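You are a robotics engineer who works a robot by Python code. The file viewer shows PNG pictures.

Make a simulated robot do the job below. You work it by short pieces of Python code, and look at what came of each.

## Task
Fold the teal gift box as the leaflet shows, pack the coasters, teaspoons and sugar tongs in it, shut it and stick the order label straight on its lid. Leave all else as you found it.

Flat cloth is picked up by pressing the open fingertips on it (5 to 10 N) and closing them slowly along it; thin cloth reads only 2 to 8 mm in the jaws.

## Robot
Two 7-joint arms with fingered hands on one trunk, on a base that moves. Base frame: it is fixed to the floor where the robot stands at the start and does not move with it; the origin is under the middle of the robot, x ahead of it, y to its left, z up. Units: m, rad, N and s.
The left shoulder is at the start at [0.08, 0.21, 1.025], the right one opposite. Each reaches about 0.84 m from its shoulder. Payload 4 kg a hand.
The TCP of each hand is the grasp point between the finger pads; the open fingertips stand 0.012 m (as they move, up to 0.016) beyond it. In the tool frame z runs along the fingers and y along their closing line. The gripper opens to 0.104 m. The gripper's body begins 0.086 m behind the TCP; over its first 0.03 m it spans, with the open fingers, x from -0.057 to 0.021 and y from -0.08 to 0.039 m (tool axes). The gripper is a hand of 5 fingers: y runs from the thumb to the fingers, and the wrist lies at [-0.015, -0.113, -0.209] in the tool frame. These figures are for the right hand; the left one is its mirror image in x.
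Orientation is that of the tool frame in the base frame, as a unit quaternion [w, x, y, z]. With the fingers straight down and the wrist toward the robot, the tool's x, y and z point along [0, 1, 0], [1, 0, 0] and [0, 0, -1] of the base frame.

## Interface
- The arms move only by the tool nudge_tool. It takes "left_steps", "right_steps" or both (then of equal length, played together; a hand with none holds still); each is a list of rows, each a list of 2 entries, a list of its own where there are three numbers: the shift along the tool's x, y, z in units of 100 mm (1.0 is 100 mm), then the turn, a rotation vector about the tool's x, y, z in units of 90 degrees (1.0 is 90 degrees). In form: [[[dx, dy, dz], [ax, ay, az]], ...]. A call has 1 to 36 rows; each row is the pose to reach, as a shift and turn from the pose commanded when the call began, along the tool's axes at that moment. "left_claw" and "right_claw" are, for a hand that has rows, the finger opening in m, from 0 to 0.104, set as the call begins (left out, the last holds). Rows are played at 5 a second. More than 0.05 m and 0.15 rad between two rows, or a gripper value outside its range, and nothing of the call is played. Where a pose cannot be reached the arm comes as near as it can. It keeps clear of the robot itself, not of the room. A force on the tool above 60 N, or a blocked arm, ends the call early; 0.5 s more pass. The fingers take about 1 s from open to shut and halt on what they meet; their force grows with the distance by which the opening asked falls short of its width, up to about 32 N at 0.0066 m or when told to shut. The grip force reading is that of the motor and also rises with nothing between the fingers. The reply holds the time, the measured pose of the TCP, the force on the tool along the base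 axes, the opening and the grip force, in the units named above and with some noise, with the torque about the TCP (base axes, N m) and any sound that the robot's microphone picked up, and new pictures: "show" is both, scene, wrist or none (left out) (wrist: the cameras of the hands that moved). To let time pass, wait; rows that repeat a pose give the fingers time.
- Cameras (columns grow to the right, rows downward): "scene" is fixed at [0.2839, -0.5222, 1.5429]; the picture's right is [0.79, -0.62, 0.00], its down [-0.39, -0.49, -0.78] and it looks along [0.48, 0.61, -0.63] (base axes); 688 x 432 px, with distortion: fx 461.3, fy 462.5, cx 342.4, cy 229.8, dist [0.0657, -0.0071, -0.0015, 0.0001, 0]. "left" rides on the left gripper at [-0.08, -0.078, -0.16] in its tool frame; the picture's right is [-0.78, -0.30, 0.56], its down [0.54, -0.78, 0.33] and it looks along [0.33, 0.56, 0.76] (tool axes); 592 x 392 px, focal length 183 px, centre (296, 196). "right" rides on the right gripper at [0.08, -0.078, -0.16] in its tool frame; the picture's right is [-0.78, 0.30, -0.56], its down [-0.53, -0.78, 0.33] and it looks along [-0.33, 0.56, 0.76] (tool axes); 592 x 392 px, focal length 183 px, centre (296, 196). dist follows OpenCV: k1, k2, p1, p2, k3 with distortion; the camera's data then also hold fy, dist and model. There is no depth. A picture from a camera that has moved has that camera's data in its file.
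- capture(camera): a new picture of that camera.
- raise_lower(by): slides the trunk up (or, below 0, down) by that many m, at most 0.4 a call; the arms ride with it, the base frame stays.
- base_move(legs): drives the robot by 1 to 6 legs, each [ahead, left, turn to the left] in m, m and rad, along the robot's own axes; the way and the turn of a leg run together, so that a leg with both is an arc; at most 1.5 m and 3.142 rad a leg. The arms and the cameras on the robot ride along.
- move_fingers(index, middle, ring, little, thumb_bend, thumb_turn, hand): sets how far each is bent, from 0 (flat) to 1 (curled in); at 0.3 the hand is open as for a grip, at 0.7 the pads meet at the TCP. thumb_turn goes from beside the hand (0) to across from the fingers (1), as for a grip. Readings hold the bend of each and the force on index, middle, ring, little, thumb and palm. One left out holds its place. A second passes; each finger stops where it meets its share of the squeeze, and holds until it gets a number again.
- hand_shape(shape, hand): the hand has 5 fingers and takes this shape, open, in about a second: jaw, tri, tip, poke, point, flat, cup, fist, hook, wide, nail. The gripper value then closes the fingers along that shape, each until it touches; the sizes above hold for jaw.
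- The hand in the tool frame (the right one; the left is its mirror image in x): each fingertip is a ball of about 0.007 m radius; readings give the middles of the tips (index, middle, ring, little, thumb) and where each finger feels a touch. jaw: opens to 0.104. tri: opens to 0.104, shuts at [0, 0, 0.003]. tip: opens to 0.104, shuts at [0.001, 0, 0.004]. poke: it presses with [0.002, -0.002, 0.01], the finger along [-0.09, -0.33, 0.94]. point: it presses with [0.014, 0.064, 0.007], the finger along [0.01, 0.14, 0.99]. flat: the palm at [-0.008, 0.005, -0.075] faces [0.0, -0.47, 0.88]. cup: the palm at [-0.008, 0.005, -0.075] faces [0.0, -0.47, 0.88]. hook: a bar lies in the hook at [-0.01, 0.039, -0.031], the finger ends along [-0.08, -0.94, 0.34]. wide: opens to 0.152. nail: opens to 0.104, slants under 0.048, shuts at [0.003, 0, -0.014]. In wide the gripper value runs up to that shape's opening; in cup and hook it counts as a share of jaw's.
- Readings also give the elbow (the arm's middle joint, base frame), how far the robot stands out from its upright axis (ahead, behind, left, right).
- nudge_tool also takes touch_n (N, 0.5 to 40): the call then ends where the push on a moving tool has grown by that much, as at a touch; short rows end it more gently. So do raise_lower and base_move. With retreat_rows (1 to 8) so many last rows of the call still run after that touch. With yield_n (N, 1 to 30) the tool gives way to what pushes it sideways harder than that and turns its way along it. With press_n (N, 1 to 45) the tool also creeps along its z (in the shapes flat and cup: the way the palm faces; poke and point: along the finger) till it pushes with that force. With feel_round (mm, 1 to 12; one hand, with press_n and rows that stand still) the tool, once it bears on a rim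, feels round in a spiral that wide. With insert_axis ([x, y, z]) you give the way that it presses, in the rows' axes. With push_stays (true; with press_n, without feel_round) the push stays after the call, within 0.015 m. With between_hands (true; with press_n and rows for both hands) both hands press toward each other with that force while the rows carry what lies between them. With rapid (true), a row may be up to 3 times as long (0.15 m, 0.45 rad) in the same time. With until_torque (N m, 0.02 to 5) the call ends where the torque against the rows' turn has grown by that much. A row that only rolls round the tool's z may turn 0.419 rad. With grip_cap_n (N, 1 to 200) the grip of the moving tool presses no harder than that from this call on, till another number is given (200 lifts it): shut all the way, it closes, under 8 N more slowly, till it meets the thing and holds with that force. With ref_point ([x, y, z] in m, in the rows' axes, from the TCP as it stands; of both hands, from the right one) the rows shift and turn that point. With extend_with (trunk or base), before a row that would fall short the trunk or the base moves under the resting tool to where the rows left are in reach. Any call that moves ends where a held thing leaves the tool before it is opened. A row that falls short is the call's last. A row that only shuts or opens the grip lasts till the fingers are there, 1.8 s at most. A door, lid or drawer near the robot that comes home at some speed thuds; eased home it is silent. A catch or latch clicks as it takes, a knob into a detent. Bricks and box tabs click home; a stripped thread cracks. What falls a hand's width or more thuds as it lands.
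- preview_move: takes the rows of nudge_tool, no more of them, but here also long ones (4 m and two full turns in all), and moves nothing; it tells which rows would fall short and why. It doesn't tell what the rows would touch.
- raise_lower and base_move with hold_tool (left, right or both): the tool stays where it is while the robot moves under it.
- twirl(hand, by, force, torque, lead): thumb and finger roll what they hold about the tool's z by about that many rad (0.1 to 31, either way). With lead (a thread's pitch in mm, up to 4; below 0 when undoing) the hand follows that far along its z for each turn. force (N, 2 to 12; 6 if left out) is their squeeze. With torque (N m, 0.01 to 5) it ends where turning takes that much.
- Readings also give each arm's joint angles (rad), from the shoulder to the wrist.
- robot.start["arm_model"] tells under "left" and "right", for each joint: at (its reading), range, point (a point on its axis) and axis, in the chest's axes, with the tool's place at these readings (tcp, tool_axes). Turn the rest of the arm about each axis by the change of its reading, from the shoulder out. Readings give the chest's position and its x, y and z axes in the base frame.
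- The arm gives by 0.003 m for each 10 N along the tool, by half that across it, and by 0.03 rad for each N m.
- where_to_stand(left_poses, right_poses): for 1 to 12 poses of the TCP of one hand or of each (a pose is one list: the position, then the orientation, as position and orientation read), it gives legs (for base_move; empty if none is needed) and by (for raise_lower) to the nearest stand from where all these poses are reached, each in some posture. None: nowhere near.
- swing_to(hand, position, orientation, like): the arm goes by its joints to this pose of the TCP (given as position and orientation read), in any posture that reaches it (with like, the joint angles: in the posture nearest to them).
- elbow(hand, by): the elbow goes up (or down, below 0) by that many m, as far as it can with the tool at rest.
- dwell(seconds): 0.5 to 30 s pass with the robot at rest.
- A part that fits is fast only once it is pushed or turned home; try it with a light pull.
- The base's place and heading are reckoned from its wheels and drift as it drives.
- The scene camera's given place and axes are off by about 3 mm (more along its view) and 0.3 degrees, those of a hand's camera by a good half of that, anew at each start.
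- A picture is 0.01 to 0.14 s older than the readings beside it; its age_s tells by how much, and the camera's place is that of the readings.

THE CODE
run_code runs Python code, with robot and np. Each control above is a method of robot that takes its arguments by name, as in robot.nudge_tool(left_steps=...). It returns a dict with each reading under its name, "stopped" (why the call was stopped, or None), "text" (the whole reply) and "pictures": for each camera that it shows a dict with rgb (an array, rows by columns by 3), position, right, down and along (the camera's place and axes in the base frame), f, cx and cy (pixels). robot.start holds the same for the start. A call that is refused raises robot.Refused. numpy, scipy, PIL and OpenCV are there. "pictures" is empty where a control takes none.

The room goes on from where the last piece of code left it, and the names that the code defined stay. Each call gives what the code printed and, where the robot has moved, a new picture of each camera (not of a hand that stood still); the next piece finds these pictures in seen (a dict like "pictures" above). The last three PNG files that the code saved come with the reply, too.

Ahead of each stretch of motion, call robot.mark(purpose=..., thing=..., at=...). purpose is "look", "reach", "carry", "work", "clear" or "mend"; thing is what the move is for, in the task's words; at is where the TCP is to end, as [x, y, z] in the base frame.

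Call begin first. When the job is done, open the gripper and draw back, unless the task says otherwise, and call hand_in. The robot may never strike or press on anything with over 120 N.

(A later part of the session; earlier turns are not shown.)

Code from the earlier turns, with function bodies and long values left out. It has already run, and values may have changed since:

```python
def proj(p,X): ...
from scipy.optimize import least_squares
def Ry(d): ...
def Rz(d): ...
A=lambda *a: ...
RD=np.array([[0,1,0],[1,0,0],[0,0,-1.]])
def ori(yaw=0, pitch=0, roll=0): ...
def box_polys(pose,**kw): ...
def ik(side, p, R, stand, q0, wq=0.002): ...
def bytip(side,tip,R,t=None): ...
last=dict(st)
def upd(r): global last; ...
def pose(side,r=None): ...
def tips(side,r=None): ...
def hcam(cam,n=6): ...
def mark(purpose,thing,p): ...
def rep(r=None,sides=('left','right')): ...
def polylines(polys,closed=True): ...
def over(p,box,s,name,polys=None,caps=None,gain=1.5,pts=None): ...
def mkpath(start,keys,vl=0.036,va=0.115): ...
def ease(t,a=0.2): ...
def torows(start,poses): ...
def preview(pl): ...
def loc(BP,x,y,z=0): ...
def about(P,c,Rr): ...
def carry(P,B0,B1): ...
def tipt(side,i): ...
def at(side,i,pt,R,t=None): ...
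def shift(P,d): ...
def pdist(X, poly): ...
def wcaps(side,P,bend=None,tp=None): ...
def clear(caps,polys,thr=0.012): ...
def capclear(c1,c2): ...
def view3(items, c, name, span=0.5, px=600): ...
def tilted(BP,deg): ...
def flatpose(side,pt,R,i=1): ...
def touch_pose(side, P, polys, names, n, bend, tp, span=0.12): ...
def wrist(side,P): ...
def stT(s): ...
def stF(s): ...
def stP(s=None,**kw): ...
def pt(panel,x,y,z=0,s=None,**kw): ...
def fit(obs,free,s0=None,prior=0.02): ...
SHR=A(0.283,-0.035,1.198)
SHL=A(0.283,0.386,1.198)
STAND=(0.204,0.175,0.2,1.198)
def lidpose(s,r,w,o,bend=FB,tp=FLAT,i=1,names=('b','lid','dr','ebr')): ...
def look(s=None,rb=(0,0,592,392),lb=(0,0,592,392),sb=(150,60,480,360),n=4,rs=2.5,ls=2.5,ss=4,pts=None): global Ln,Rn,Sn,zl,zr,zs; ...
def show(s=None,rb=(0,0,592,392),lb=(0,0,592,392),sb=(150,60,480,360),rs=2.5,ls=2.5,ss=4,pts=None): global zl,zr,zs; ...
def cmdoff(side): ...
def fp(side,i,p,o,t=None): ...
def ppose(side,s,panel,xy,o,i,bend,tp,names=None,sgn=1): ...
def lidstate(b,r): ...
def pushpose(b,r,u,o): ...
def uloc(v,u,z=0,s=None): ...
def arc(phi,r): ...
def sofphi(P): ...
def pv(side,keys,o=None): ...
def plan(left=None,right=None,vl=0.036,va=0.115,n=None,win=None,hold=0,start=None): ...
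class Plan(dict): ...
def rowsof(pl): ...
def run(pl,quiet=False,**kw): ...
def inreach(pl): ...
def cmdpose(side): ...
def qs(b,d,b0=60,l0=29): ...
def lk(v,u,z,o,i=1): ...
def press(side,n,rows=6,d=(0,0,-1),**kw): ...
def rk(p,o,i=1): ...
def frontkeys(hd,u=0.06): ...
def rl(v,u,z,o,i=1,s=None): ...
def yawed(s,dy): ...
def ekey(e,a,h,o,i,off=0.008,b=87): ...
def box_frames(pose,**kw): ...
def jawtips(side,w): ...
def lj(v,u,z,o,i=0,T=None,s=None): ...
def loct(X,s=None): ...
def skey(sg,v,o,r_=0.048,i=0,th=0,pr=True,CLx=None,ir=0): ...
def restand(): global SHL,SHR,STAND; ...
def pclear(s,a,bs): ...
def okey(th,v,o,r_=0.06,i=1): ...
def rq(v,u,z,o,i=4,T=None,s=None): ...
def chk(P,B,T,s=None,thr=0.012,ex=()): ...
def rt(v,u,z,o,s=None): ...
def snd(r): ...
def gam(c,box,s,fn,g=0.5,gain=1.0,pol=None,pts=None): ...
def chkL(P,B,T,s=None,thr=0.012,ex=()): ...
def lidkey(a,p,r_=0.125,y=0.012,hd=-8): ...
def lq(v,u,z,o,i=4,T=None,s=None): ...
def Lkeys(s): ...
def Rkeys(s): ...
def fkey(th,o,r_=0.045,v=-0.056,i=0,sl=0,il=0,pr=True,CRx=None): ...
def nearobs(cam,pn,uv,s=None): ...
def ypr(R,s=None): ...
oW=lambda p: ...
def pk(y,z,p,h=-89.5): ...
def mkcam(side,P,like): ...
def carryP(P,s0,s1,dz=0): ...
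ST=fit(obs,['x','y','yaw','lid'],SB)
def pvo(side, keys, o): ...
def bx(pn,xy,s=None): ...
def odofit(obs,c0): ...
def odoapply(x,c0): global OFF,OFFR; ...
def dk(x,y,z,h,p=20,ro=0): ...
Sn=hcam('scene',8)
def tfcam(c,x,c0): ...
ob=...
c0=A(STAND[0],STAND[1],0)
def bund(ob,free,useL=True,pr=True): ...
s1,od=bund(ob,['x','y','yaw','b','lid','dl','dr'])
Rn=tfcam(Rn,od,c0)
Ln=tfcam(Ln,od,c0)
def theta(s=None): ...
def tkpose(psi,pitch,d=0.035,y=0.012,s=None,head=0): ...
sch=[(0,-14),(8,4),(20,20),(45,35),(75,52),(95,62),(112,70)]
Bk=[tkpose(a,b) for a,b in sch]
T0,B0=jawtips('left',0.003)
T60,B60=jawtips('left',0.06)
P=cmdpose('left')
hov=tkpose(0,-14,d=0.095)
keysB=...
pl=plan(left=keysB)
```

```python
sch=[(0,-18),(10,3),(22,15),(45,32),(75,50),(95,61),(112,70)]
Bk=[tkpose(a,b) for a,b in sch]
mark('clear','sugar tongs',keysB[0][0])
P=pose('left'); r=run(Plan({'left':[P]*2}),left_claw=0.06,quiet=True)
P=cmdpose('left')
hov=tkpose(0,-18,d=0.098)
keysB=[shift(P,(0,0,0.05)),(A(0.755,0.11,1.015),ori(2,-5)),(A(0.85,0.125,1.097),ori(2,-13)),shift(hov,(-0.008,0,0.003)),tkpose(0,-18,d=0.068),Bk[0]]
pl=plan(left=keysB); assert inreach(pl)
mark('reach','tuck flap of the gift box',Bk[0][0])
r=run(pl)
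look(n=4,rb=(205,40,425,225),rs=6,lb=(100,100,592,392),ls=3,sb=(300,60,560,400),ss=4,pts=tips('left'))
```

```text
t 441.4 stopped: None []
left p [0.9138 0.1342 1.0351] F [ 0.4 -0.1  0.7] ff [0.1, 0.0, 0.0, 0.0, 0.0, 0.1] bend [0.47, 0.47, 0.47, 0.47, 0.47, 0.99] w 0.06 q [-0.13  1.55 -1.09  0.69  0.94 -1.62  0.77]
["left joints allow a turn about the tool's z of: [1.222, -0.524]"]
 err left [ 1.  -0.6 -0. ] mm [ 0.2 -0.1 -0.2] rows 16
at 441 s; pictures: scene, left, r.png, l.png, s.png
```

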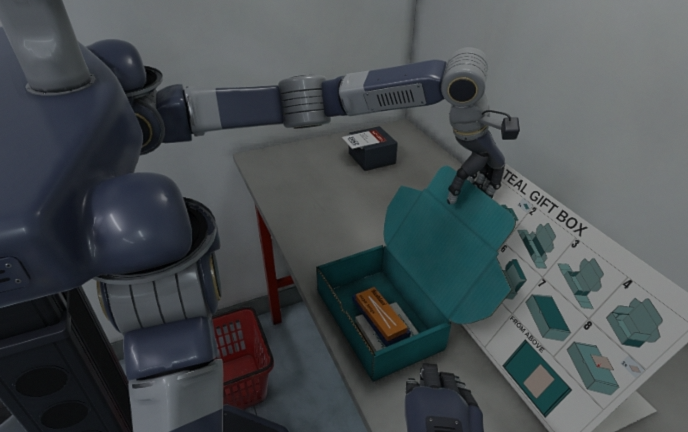

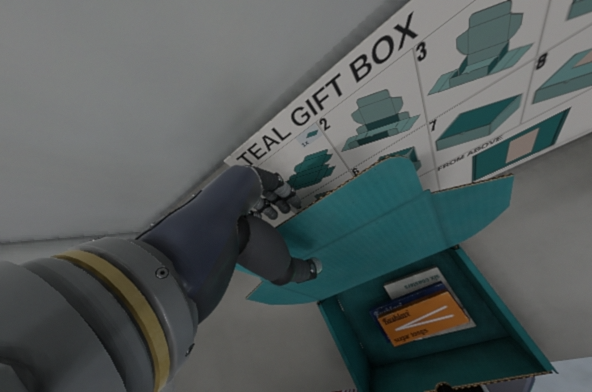

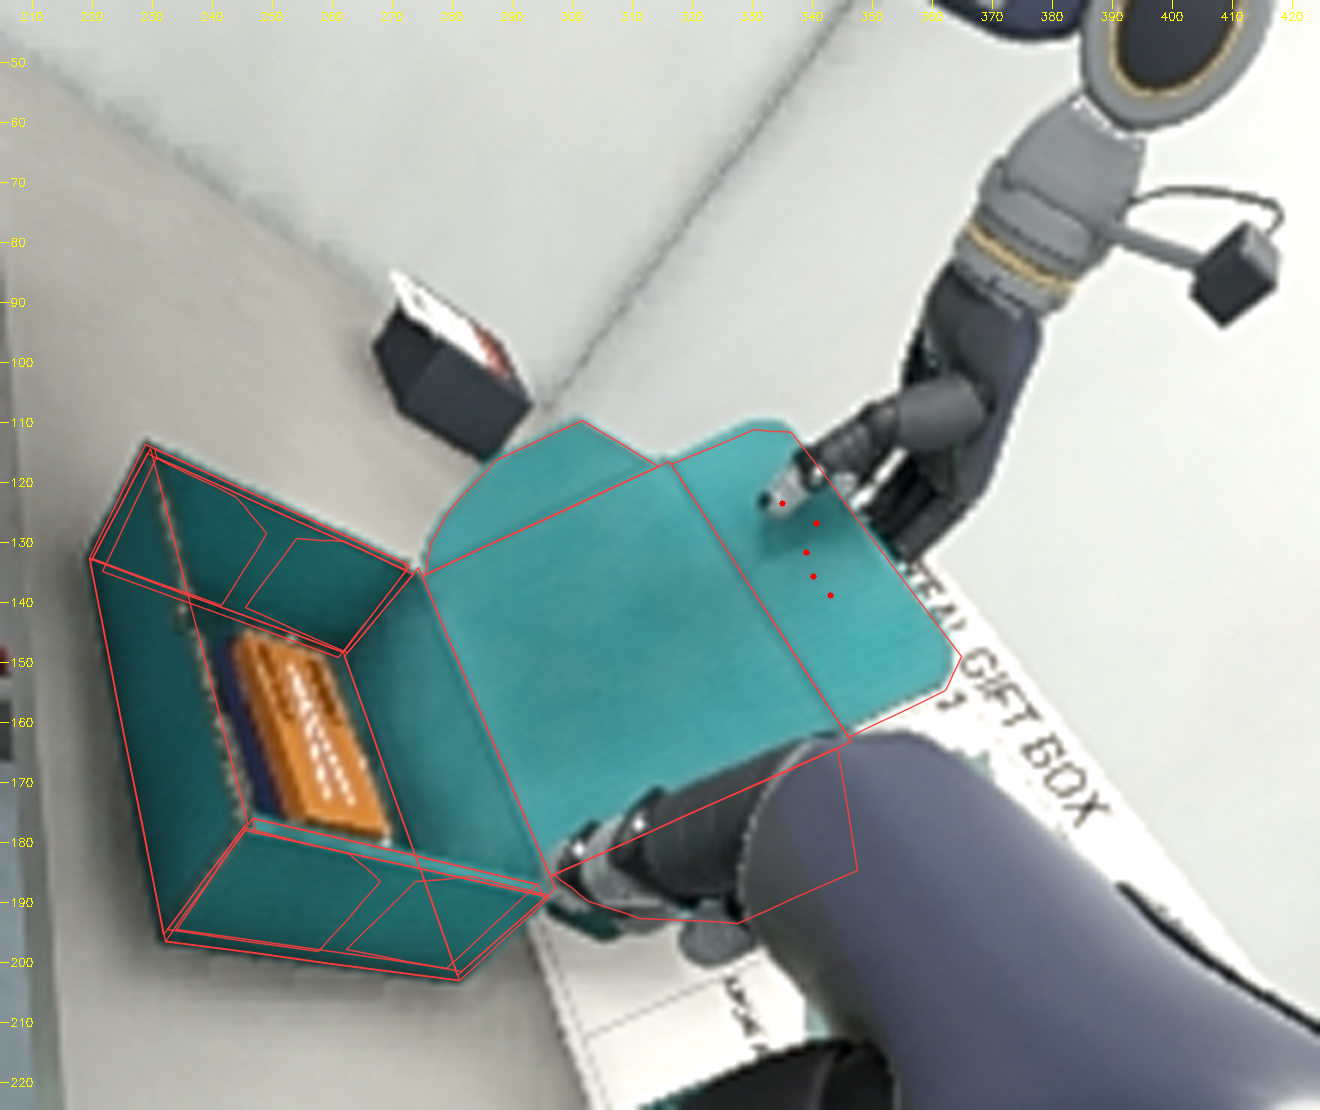

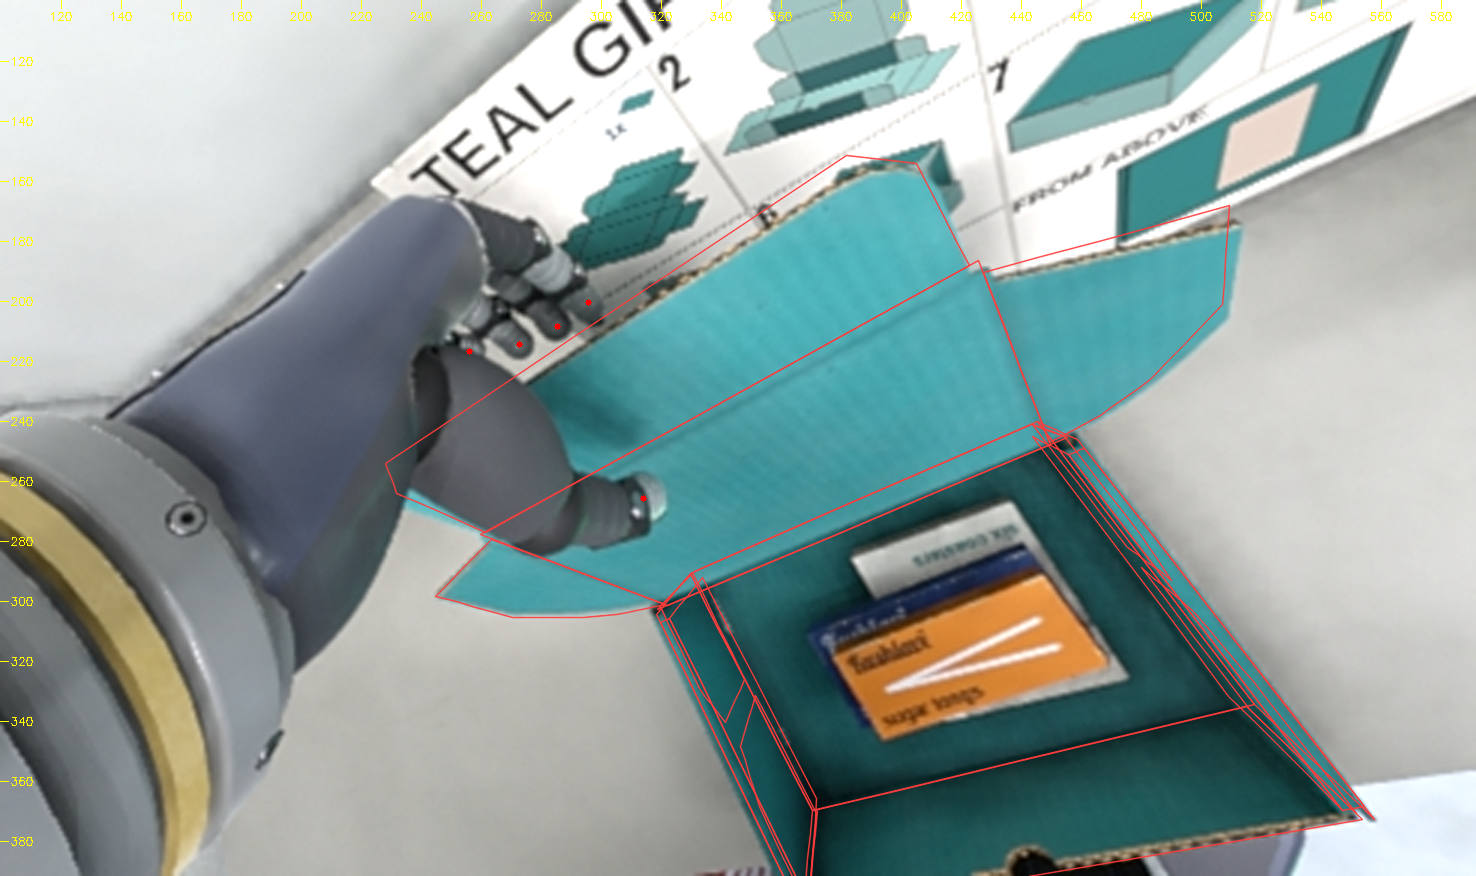

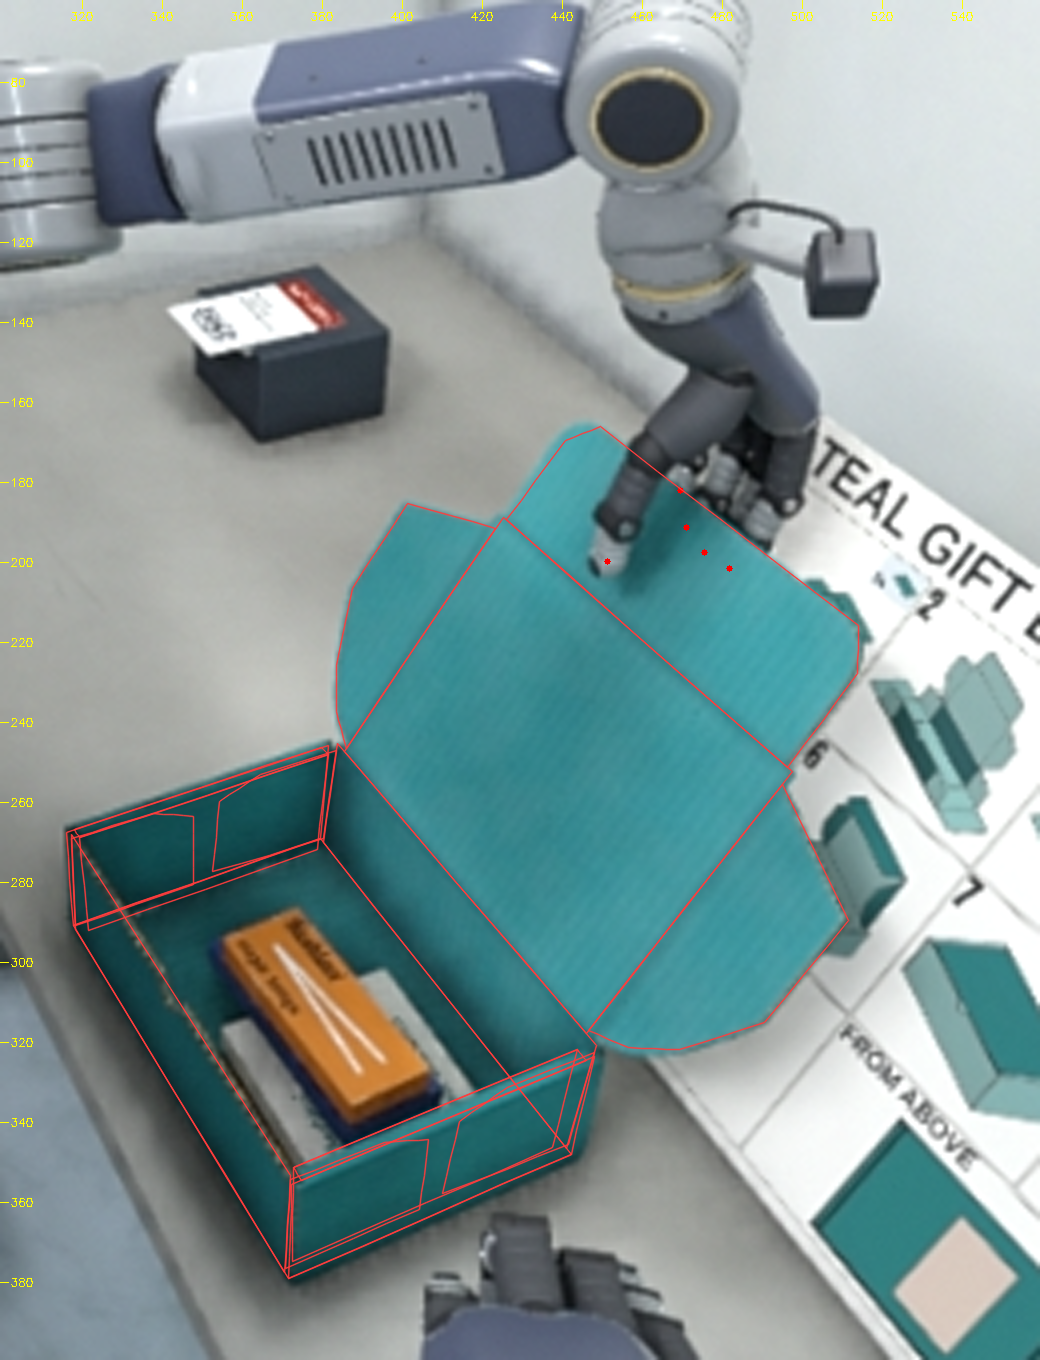

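```python
ST['lid']=ST['lid']+1.2
Bk=[tkpose(a,b) for a,b in sch]
mark('work','tuck flap of the gift box',Bk[-1][0])
r=run(plan(left=[Bk[0]],n=3,hold=2),left_claw=0.0,grip_cap_n=200)
pl=plan(left=Bk[1:4],va=0.09); assert inreach(pl)
r=run(pl); print(r['left_ft_torque'] if 'left_ft_torque' in r else [k for k in r if 'torq' in k])
look({**ST,'tuck':45},n=3,rb=(205,40,425,225),rs=6,lb=(100,100,592,392),ls=3,sb=(300,60,560,400),ss=4,pts=tips('left'))
```

```text
t 442.8 stopped: None []
left p [0.9096 0.1354 1.0374] F [-0.6  0.2  0.1] ff [0.0, 0.0, 0.0, 0.1, 0.0, 0.0] bend [0.62, 0.61, 0.62, 0.6, 0.59, 1.0] w 0.0246 q [-0.12  1.55 -1.09  0.71  0.94 -1.63  0.78]
["left joints allow a turn about the tool's z of: [1.222, -0.524]"]
 err left [0.1 0.7 0.1] mm [-0.1  0.1 -0.1] rows 5
t 446.2 stopped: None []
left p [0.8799 0.1325 1.0442] F [0.5 0.4 4. ] ff [17.4, 7.1, 4.6, 4.1, 31.6, 0.0] bend [0.7, 0.71, 0.71, 0.71, 0.69, 1.0] w 0.0001 q [ 0.13  1.37 -1.49  1.61  0.18 -1.55  1.47]
["left joints allow a turn about the tool's z of: [4.014, -0.873]"]
 err left [-0.8 -1.   2.3] mm [ 0.3  0.5 -0.3] rows 13
[]
at 446 s; pictures: scene, left, r.png, l.png, s.png
```

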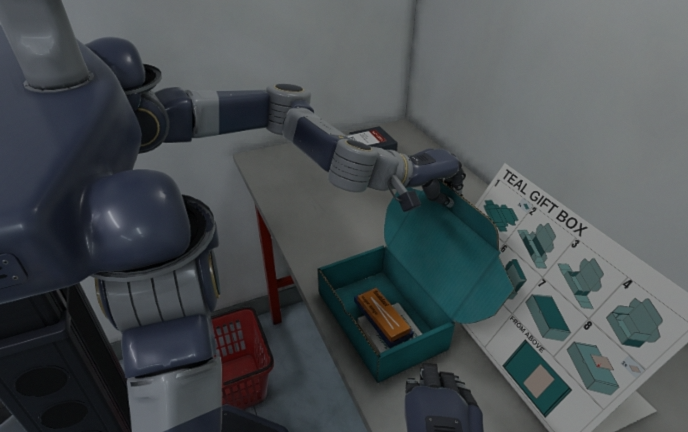

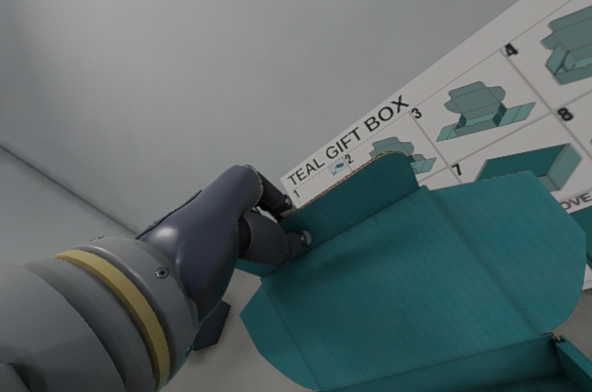

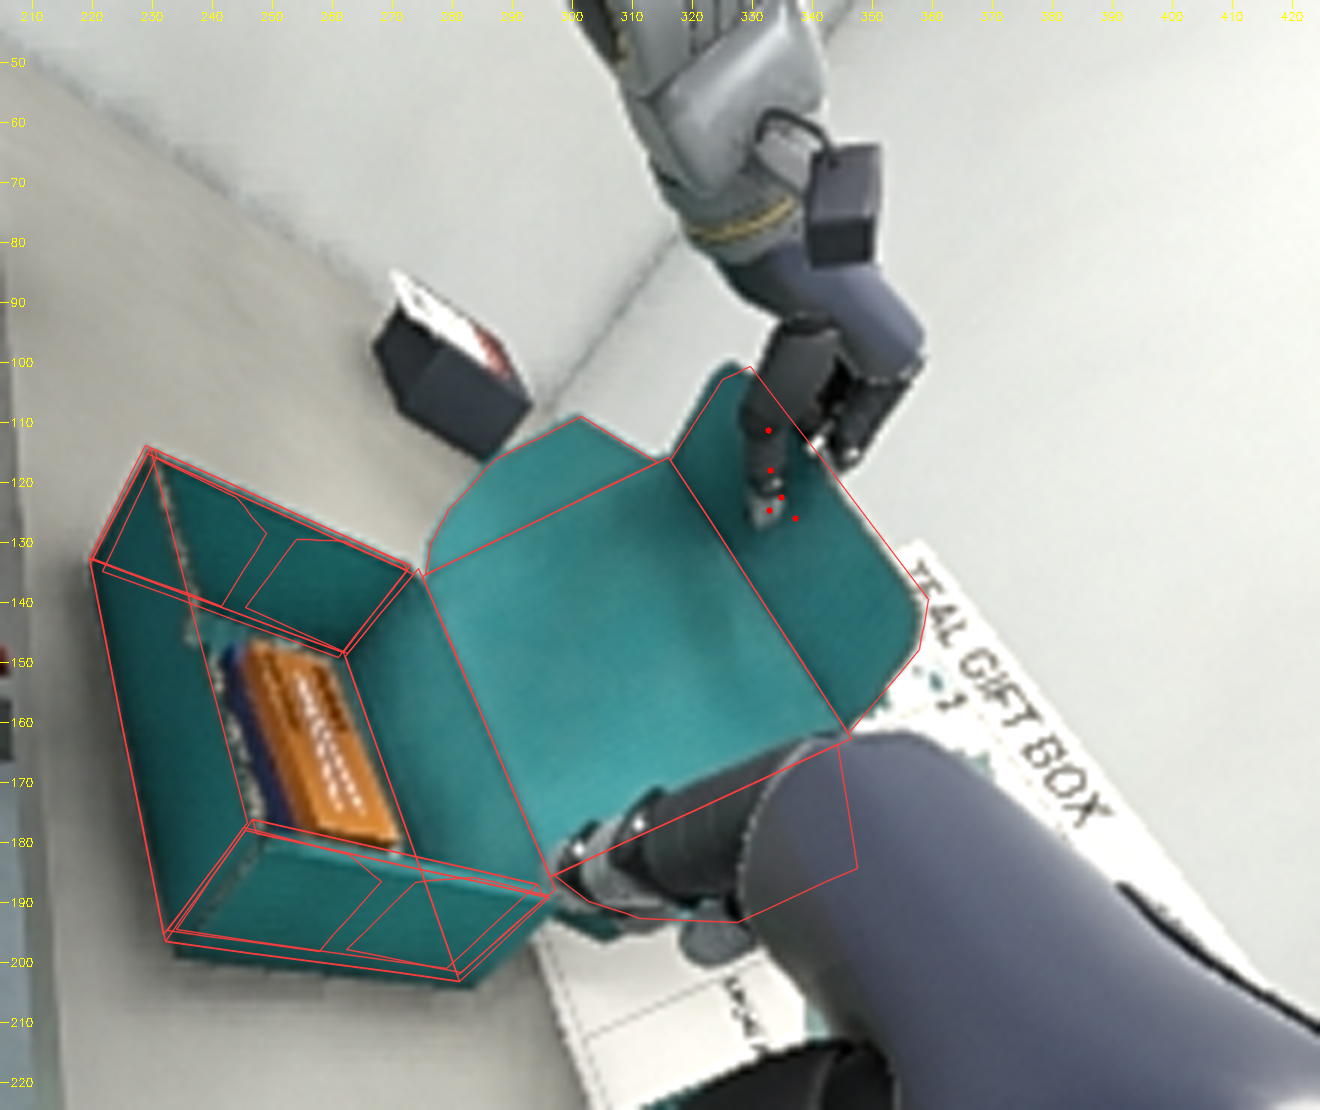

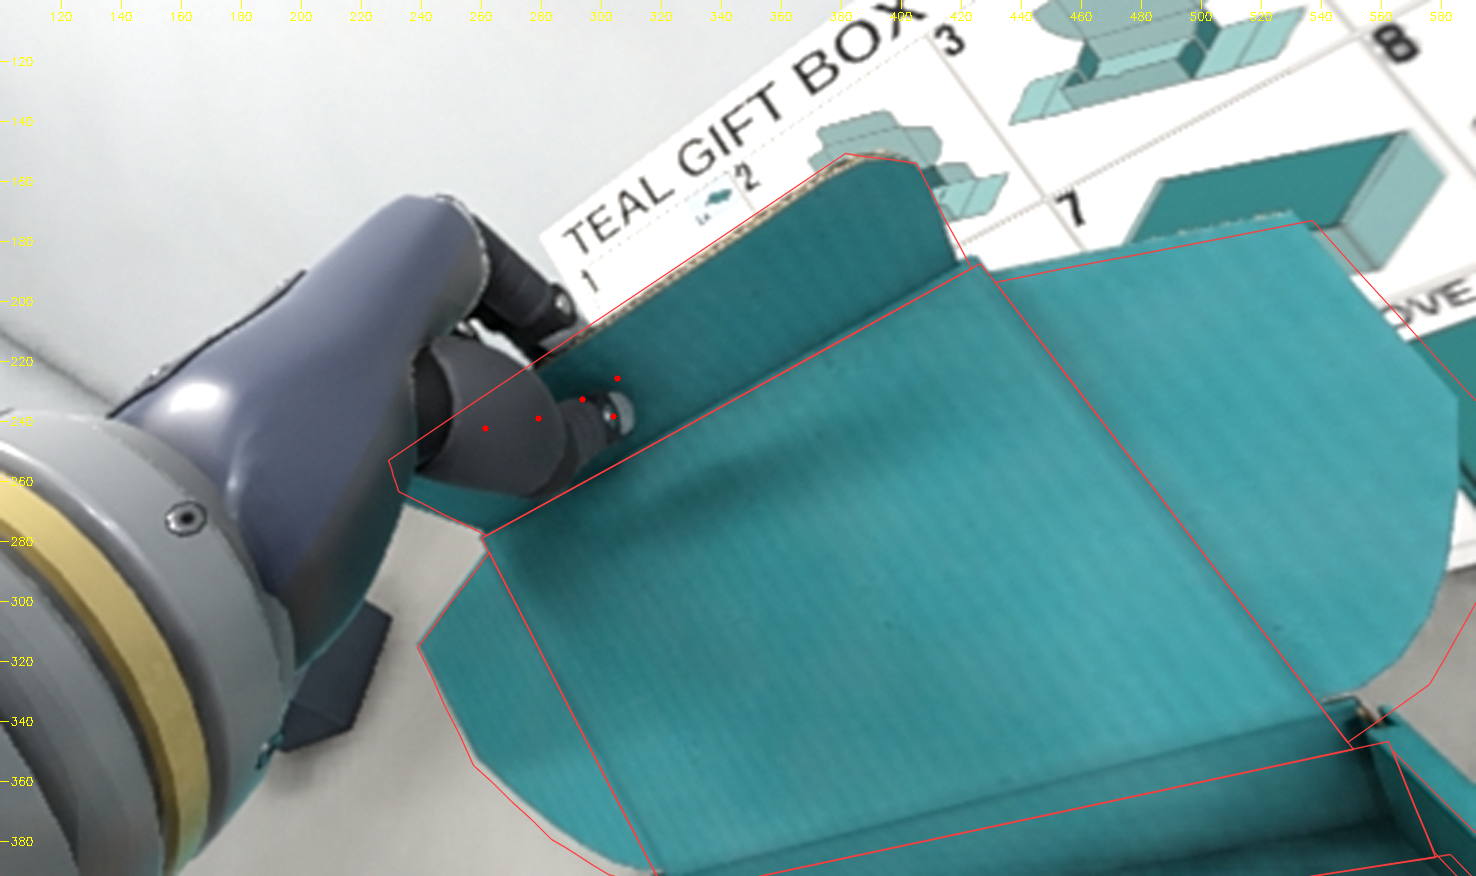

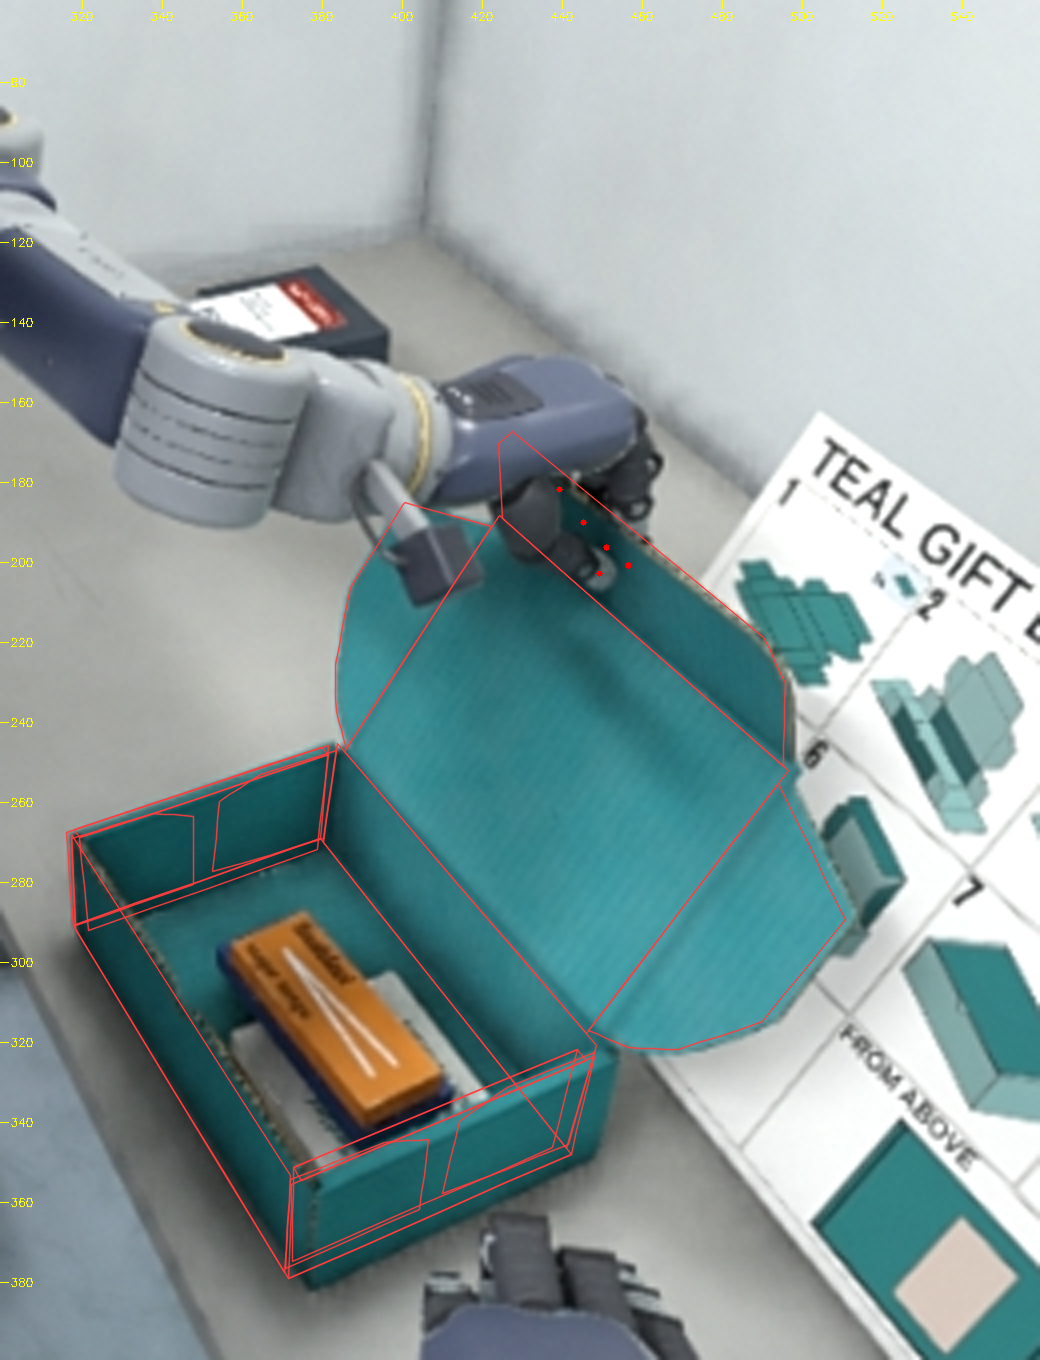

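```python
Bk2=[shift(k,(0,0,0.001)) for k in Bk[4:]]
pl=plan(left=Bk2,va=0.09,hold=2); assert inreach(pl)
r=run(pl)
look({**ST,'tuck':112},n=3,rb=(205,40,425,225),rs=6,lb=(100,100,592,392),ls=3,sb=(300,100,560,400),ss=4,pts=tips('left'))
print([k for k in r.keys()])
```

```text
t 448.7 stopped: None []
left p [0.8517 0.1332 1.0124] F [ 0.8 -0.5  4.1] ff [19.0, 7.8, 4.6, 1.5, 28.1, 0.1] bend [0.7, 0.71, 0.71, 0.72, 0.69, 1.0] w 0.0001 q [ 0.05  1.18 -1.99  1.51 -0.64 -1.8   1.94]
["left joints allow a turn about the tool's z of: [1.571, -1.92]"]
 err left [-0.7  0.8 -1.4] mm [-0.2 -0.6  0.1] rows 12
['stopped', 'text', 'time', 'left_position', 'left_orientation', 'left_ft_force', 'left_mean force', 'left_moment', 'left_grip_width', 'left_grip_force', 'left_shape', 'left_bend', 'left_finger forces', 'left_fingertips', 'left_touch', 'left_joint angles', 'left_elbow', 'right_position', 'right_orientation', 'right_ft_force', 'right_mean force', 'right_moment', 'right_grip_width', 'right_grip_force', 'right_shape', 'right_bend', 'right_finger forces', 'right_fingertips', 'right_joint angles', 'right_elbow', "left joints allow a turn about the tool's z of", 'trunk travel left (down, up)', 'robot x, y, heading', 'stands out', 'chest position', 'chest axes', 'pictures']
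at 449 s; pictures: scene, left, r.png, l.png, s.png
```

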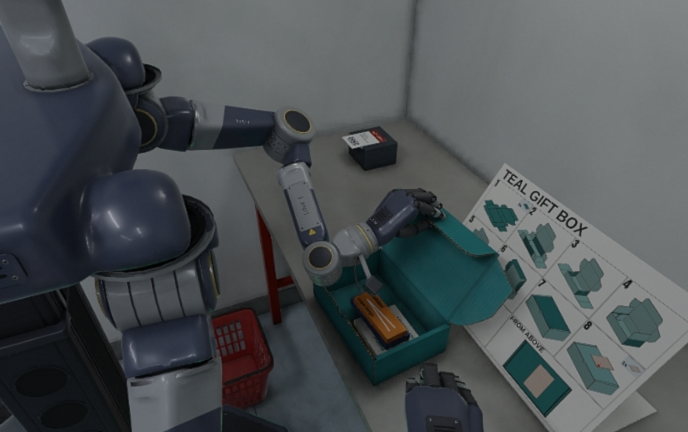

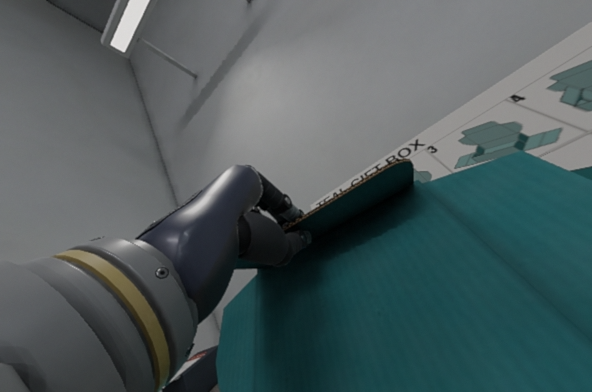

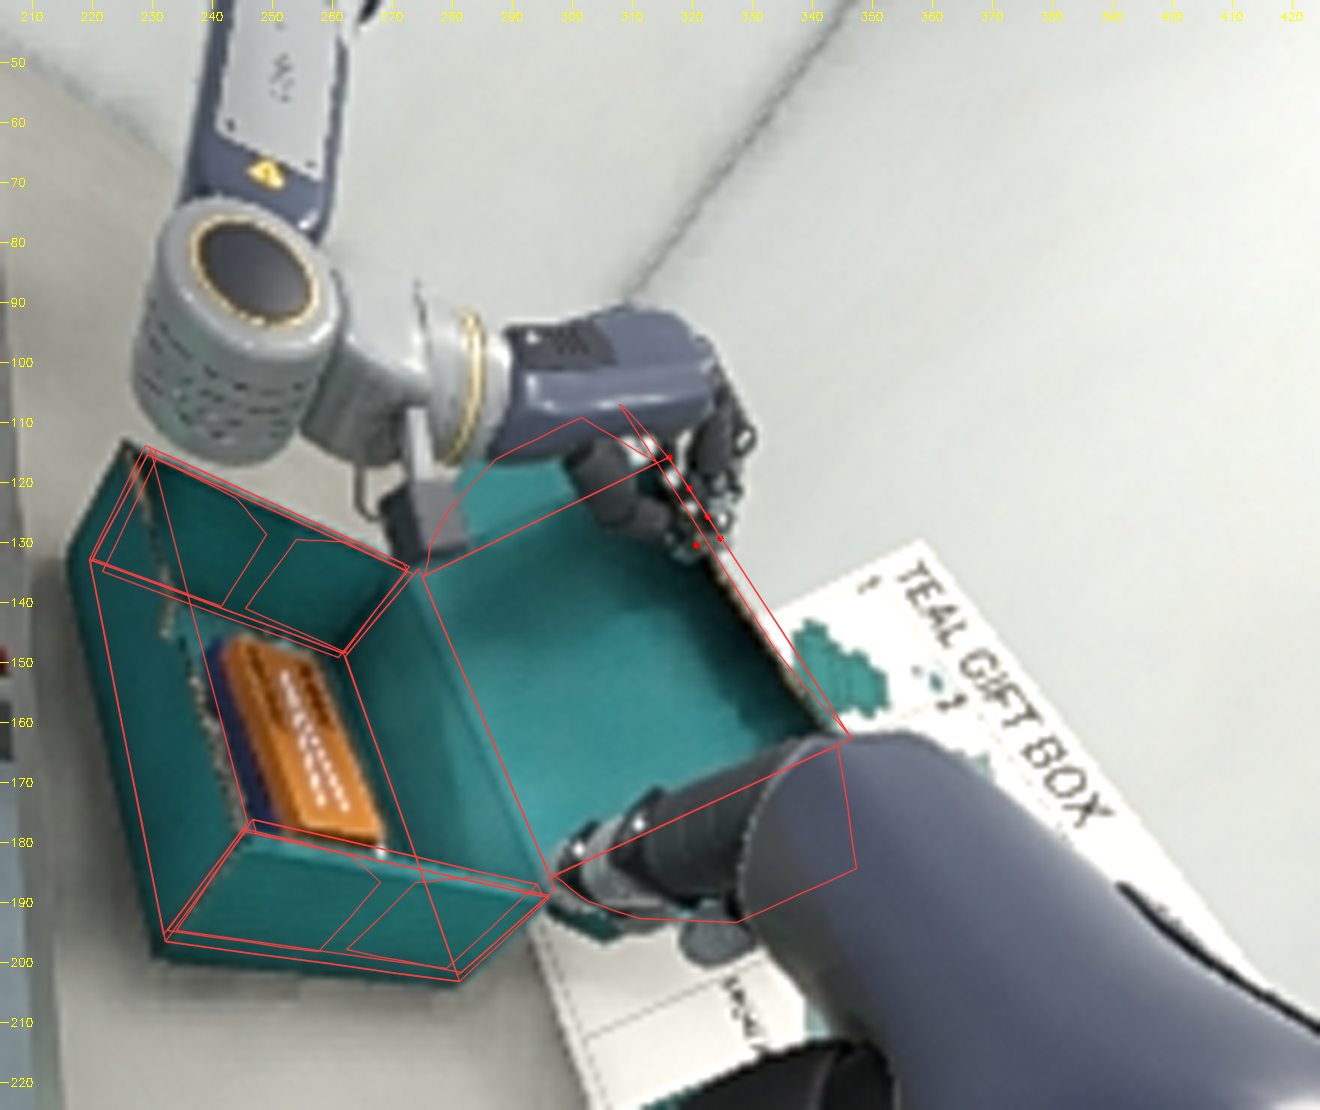

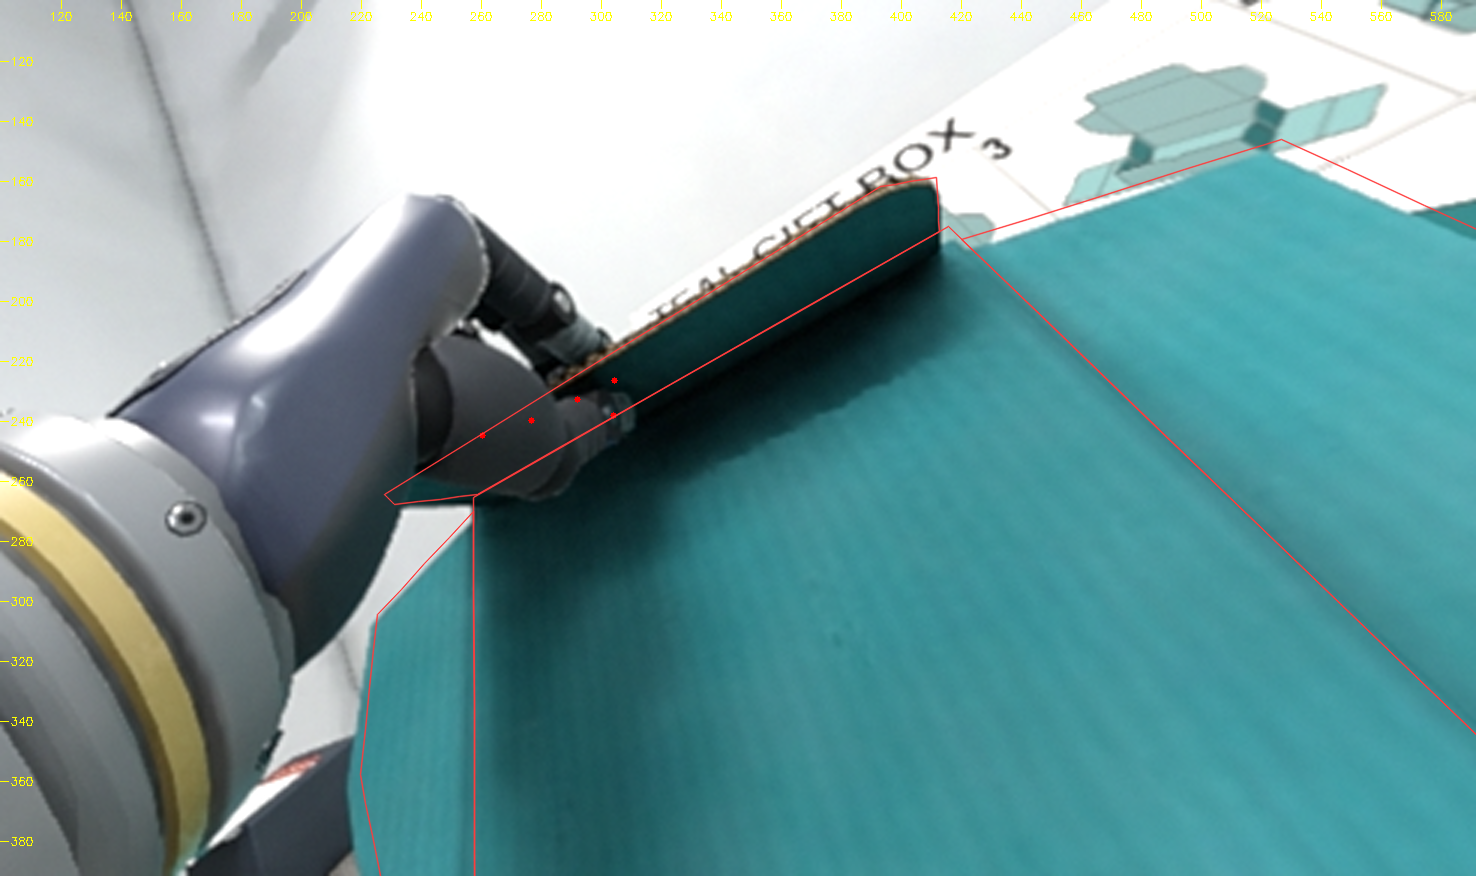

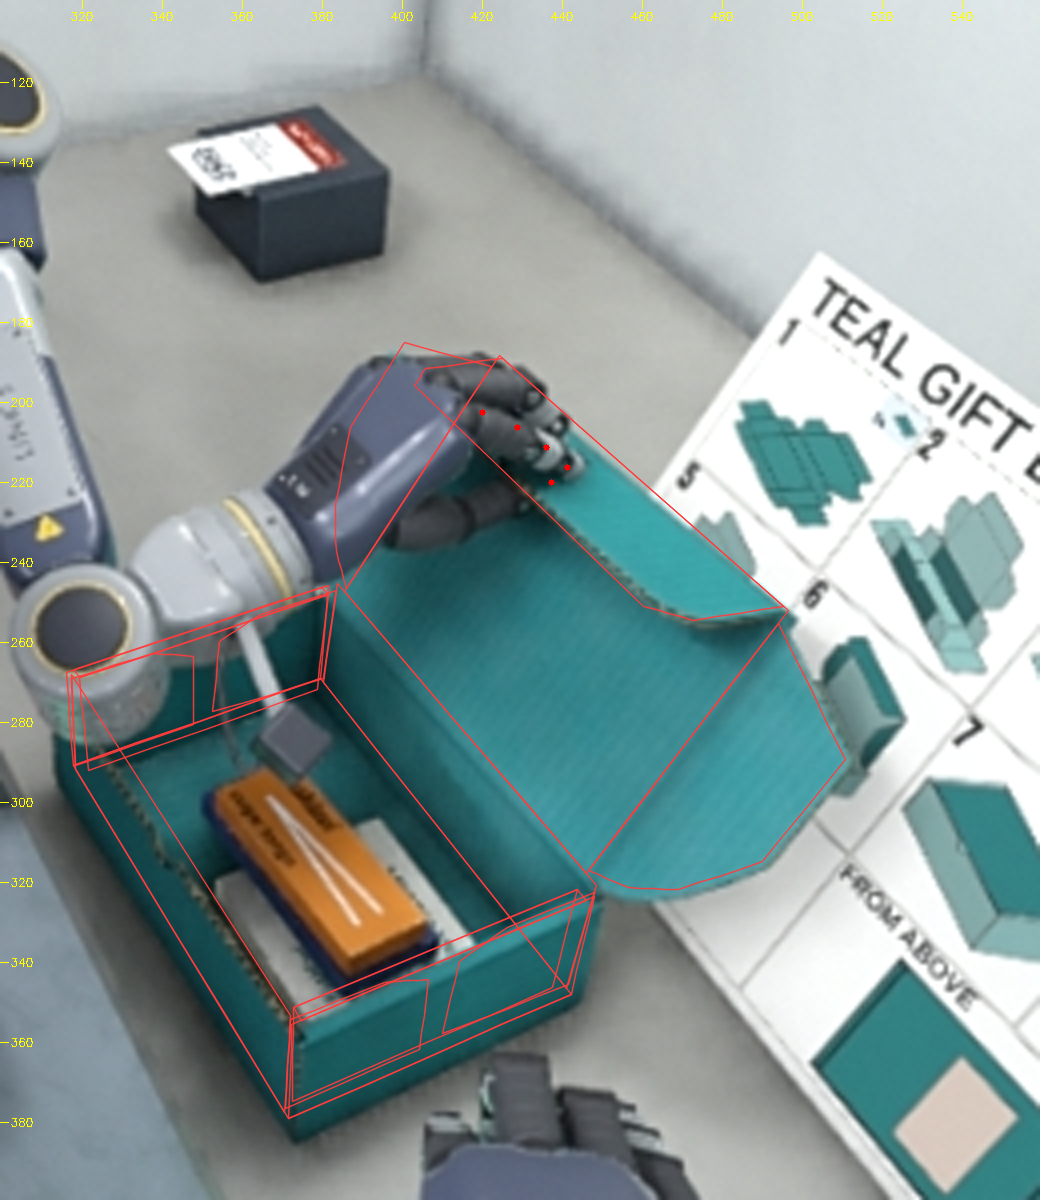

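```python
obs=[(Sn,'floor',(-0.0795,-0.1235),A(373.5,385)),(Sn,'floor',(0.0795,-0.1235),A(444,351)),(Sn,'floor',(-0.0795,0.1235),A(313.5,293)),(Rn,'floor',(-0.0795,0.1235),A(215.3,132)),(Rn,'floor',(-0.0795,-0.1235),A(230,199)),(Rn,'floor',(0.0795,-0.1235),A(281,204))]
ST.update(fit(obs,['x','y','yaw'])); ST['tuck']=60
def setth(s,th): return {**s,'lid':180-s['b']-th}
def flpose(side,phi,h,th=None,dp=None,d=0.047,sl=0.108,gam_=36,s=None,out=0,th0=None):
    """pinch on a dust flap; h: hand's turn about the crease; dp: hand's pitch change since th0 (default: rigid with the lid)"""
    s=s or ST; k='dl' if side=='left' else 'dr'; th0=theta(s) if th0 is None else th0; th=th0 if th is None else th
    dp=th0-th if dp is None else dp
    F=stF({**setth(s,th),k:phi}); T=F[k][0]; X=T[:3,3]+T[:3,0]*d+F['lid'][0][:3,0]*sl
    G=stF({**setth(s,th0-dp),k:h}); U=G[k][0]; g=np.radians(gam_)
    y=-U[:3,2]; z=-(np.cos(g)*U[:3,0]+np.sin(g)*G['lid'][0][:3,0]); R=np.c_[np.cross(y,z),y,z]
    X=X+out*(np.cos(g)*T[:3,0]+np.sin(g)*F['lid'][0][:3,0])
    return (X-R@A(0.002*(1 if side=='left' else -1),0,0.003),R)
def tript(side,w):
    T,B=jawtips(side,w); To,Bo=jawtips(side,0.09); T=T.copy(); T[2:4]=To[2:4]; B=list(B); B[2:4]=Bo[2:4]; return T,B
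schA=[(0,10),(10,30),(24,42),(48,53),(75,60),(99,64)]
schC=[(110,None),(95,None),(80,None),(66,54),(54,58),(42,60)]
th0=theta()
KA={sd:[flpose(sd,a,b) for a,b in schA] for sd in('left','right')}
KC={sd:[flpose(sd,99,64,t,dp) for t,dp in schC] for sd in('left','right')}
sts=[{**ST,'dl':a,'dr':a} for a,b in schA]+[{**setth(ST,t),'dl':99,'dr':99} for t,dp in schC]
for i,s in enumerate(sts):
    QL=(KA['left']+KC['left'])[i]; QR=(KA['right']+KC['right'])[i]
    TL,BL=tript('left',0.003); TR,BR=tript('right',0.003)
    print(round(s['dl']),round(theta(s)),np.round(QL[0],3),'wL',np.round(wrist('left',QL),3),round(np.linalg.norm(wrist('left',QL)-SHL),2),'wR',np.round(wrist('right',QR),3),round(np.linalg.norm(wrist('right',QR)-SHR),2),capclear(wcaps('left',QL,BL,TL),wcaps('right',QR,BR,TR)))
    print('    ',chk(QR,BR,TR,s,thr=0.018))
hovL,hovR=flpose('left',0,10,out=0.055),flpose('right',0,10,out=0.055)
print(np.round(hovL[0],3),ypr(hovL[1]),np.round(hovR[0],3),ypr(hovR[1]))
P=cmdpose('left')
kL=[shift(P,(-0.022,0,0.018)),(A(0.785,0.16,1.05),P[1])]
print(pv('left',kL+[hovL]+KA['left']+KC['left'])); print(pv('right',[hovR]+KA['right']+KC['right']))
```

```text
{'x': 0.7167, 'y': 0.1089, 'yaw': 4.1}
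res [1.5 1.1 1.8 0.8 1.  0.5]
0 123 [0.848 0.278 0.969] wL [0.778 0.429 1.139] 0.41 wR [ 0.823 -0.199  1.139] 0.48 (np.float64(0.294), 'f0/f0')
     {'f1/dr': 1, 'th/dr': 2, 'f0/dr': 2}
10 123 [0.841 0.276 0.973] wL [0.738 0.367 1.168] 0.37 wR [ 0.774 -0.144  1.168] 0.41 (np.float64(0.288), 'th/th')
     {'f1/dr': -1, 'th/dr': 1, 'f0/dr': 2}
24 123 [0.832 0.272 0.979] wL [0.718 0.321 1.183] 0.35 wR [ 0.748 -0.101  1.183] 0.38 (np.float64(0.278), 'th/th')
     {'f1/dr': 0, 'th/dr': 1, 'f0/dr': 2}
48 123 [0.819 0.26  0.988] wL [0.702 0.268 1.195] 0.35 wR [ 0.725 -0.051  1.195] 0.35 (np.float64(0.206), 'wrist/wrist')
     {'f1/dr': 1, 'th/dr': 2, 'f0/dr': 2}
75 123 [0.812 0.24  0.994] wL [0.696 0.223 1.201] 0.36 wR [ 0.713 -0.007  1.201] 0.34 (np.float64(0.119), 'wrist/wrist')
     {'f0/dr': 0, 'th/dr': 0, 'f1/dr': 2}
99 123 [0.812 0.22  0.994] wL [0.699 0.188 1.201] 0.38 wR [0.71  0.028 1.201] 0.34 (np.float64(0.052), 'wrist/wrist')
     {'th/dr': -6, 'f0/dr': -3, 'f1/dr': 3}
99 110 [0.785 0.218 0.996] wL [0.628 0.183 1.172] 0.33 wR [0.64  0.023 1.172] 0.27 (np.float64(0.052), 'wrist/wrist')
     {'th/dr': -6, 'f0/dr': -3, 'f1/dr': 3}
99 95 [0.754 0.216 0.99 ] wL [0.557 0.178 1.119] 0.29 wR [0.569 0.018 1.119] 0.21 (np.float64(0.052), 'wrist/wrist')
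     {'th/dr': -6, 'f0/dr': -3, 'f1/dr': 3}
99 80 [0.726 0.214 0.976] wL [0.502 0.174 1.049] 0.29 wR [0.514 0.014 1.049] 0.21 (np.float64(0.052), 'wrist/wrist')
     {'th/dr': -6, 'f0/dr': -3, 'f1/dr': 3}
99 66 [0.703 0.212 0.958] wL [0.47  0.172 0.986] 0.32 wR [0.482 0.011 0.986] 0.24 (np.float64(0.052), 'wrist/wrist')
     {'th/dr': -6, 'f0/dr': -3, 'f1/dr': 3}
99 54 [0.688 0.211 0.938] wL [0.454 0.171 0.949] 0.34 wR [0.466 0.01  0.949] 0.27 (np.float64(0.052), 'wrist/wrist')
     {'th/dr': -6, 'f0/dr': -3, 'f1/dr': 3}
99 42 [0.678 0.211 0.915] wL [0.444 0.17  0.919] 0.36 wR [0.455 0.009 0.919] 0.29 (np.float64(0.052), 'wrist/wrist')
     {'th/dr': -5, 'f0/dr': -3, 'f1/dr': 3}
[0.862 0.323 0.996] [ 42.3 -43.3 -38.6] [ 0.891 -0.083  0.996] [-42.3 -43.3  38.6]
every row is in reach
right hand would fall short: row 12, 13 (row 12: joint 3, 7 at its end (1 is at the shoulder); short by 0.024 m and 0.07 rad; another posture of the arm reaches the last pose; with extend_with the robot looks for a place from which the rows are in reach)
at 449 s; pictures: scene
```

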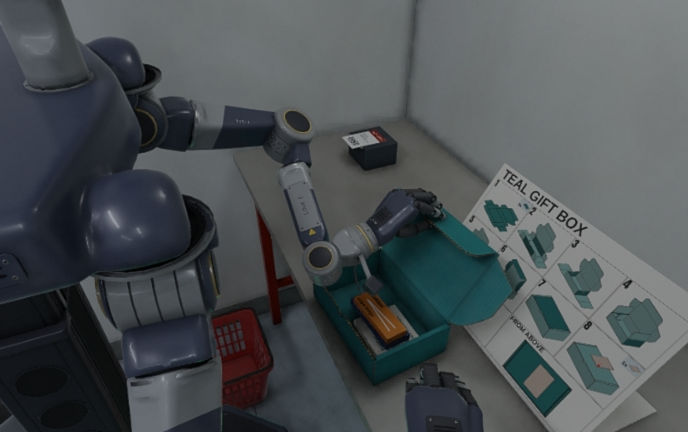

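```python
def short(t): return 'ok' if 'in reach' in t and 'fall short' not in t else t[t.find('row'):][:95]
print(last['trunk travel left (down, up)'])
for o in [(0,-0.066,0),(-0.05,-0.066,0),(-0.05,-0.066,-0.07),(-0.08,-0.066,-0.07),(-0.08,0,-0.07),(-0.05,0,-0.07),(0,0,-0.1),(-0.08,0,0),(-0.08,-0.066,0),(-0.05,-0.066,-0.12)]:
    o=A(*o)
    print(o,'L',short(pv('left',[hovL]+KA['left']+KC['left'],o)),'| R',short(pv('right',[hovR]+KA['right']+KC['right'],o)))
```

```text
[-0.571, 0.269]
[ 0.    -0.066  0.   ] L ok | R row 10, 11, 12, 13 (row 10: the arm would meet the other arm; short by 0.01 m and 0.07 rad; ano
[-0.05  -0.066  0.   ] L ok | R ok
[-0.05  -0.066 -0.07 ] L ok | R row 13 (row 13: the arm would meet the other arm; short by 0.011 m and 0.017 rad; the last pose
[-0.08  -0.066 -0.07 ] L ok | R ok
[-0.08  0.   -0.07] L ok | R ok
[-0.05  0.   -0.07] L ok | R ok
[ 0.   0.  -0.1] L row 9, 10, 11, 12, 13 (row 9: joint 6, 7 at its end (1 is at the shoulder); short by 0.018 m an | R row 13 (row 13: joint 3, 7 at its end (1 is at the shoulder); short by 0.007 m and 0.017 rad; a
[-0.08  0.    0.  ] L ok | R row 13 (row 13: joint 7 at its end (1 is at the shoulder); short by 0.003 m and 0.0 rad; anothe
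[-0.08  -0.066  0.   ] L ok | R row 11, 12, 13 (row 11: the arm would meet the other arm; short by 0.017 m and 0.122 rad; anoth
[-0.05  -0.066 -0.12 ] L row 10, 11, 12, 13 (row 10: joint 6, 7 at its end (1 is at the shoulder); short by 0.013 m and  | R ok
at 449 s; pictures: scene
```

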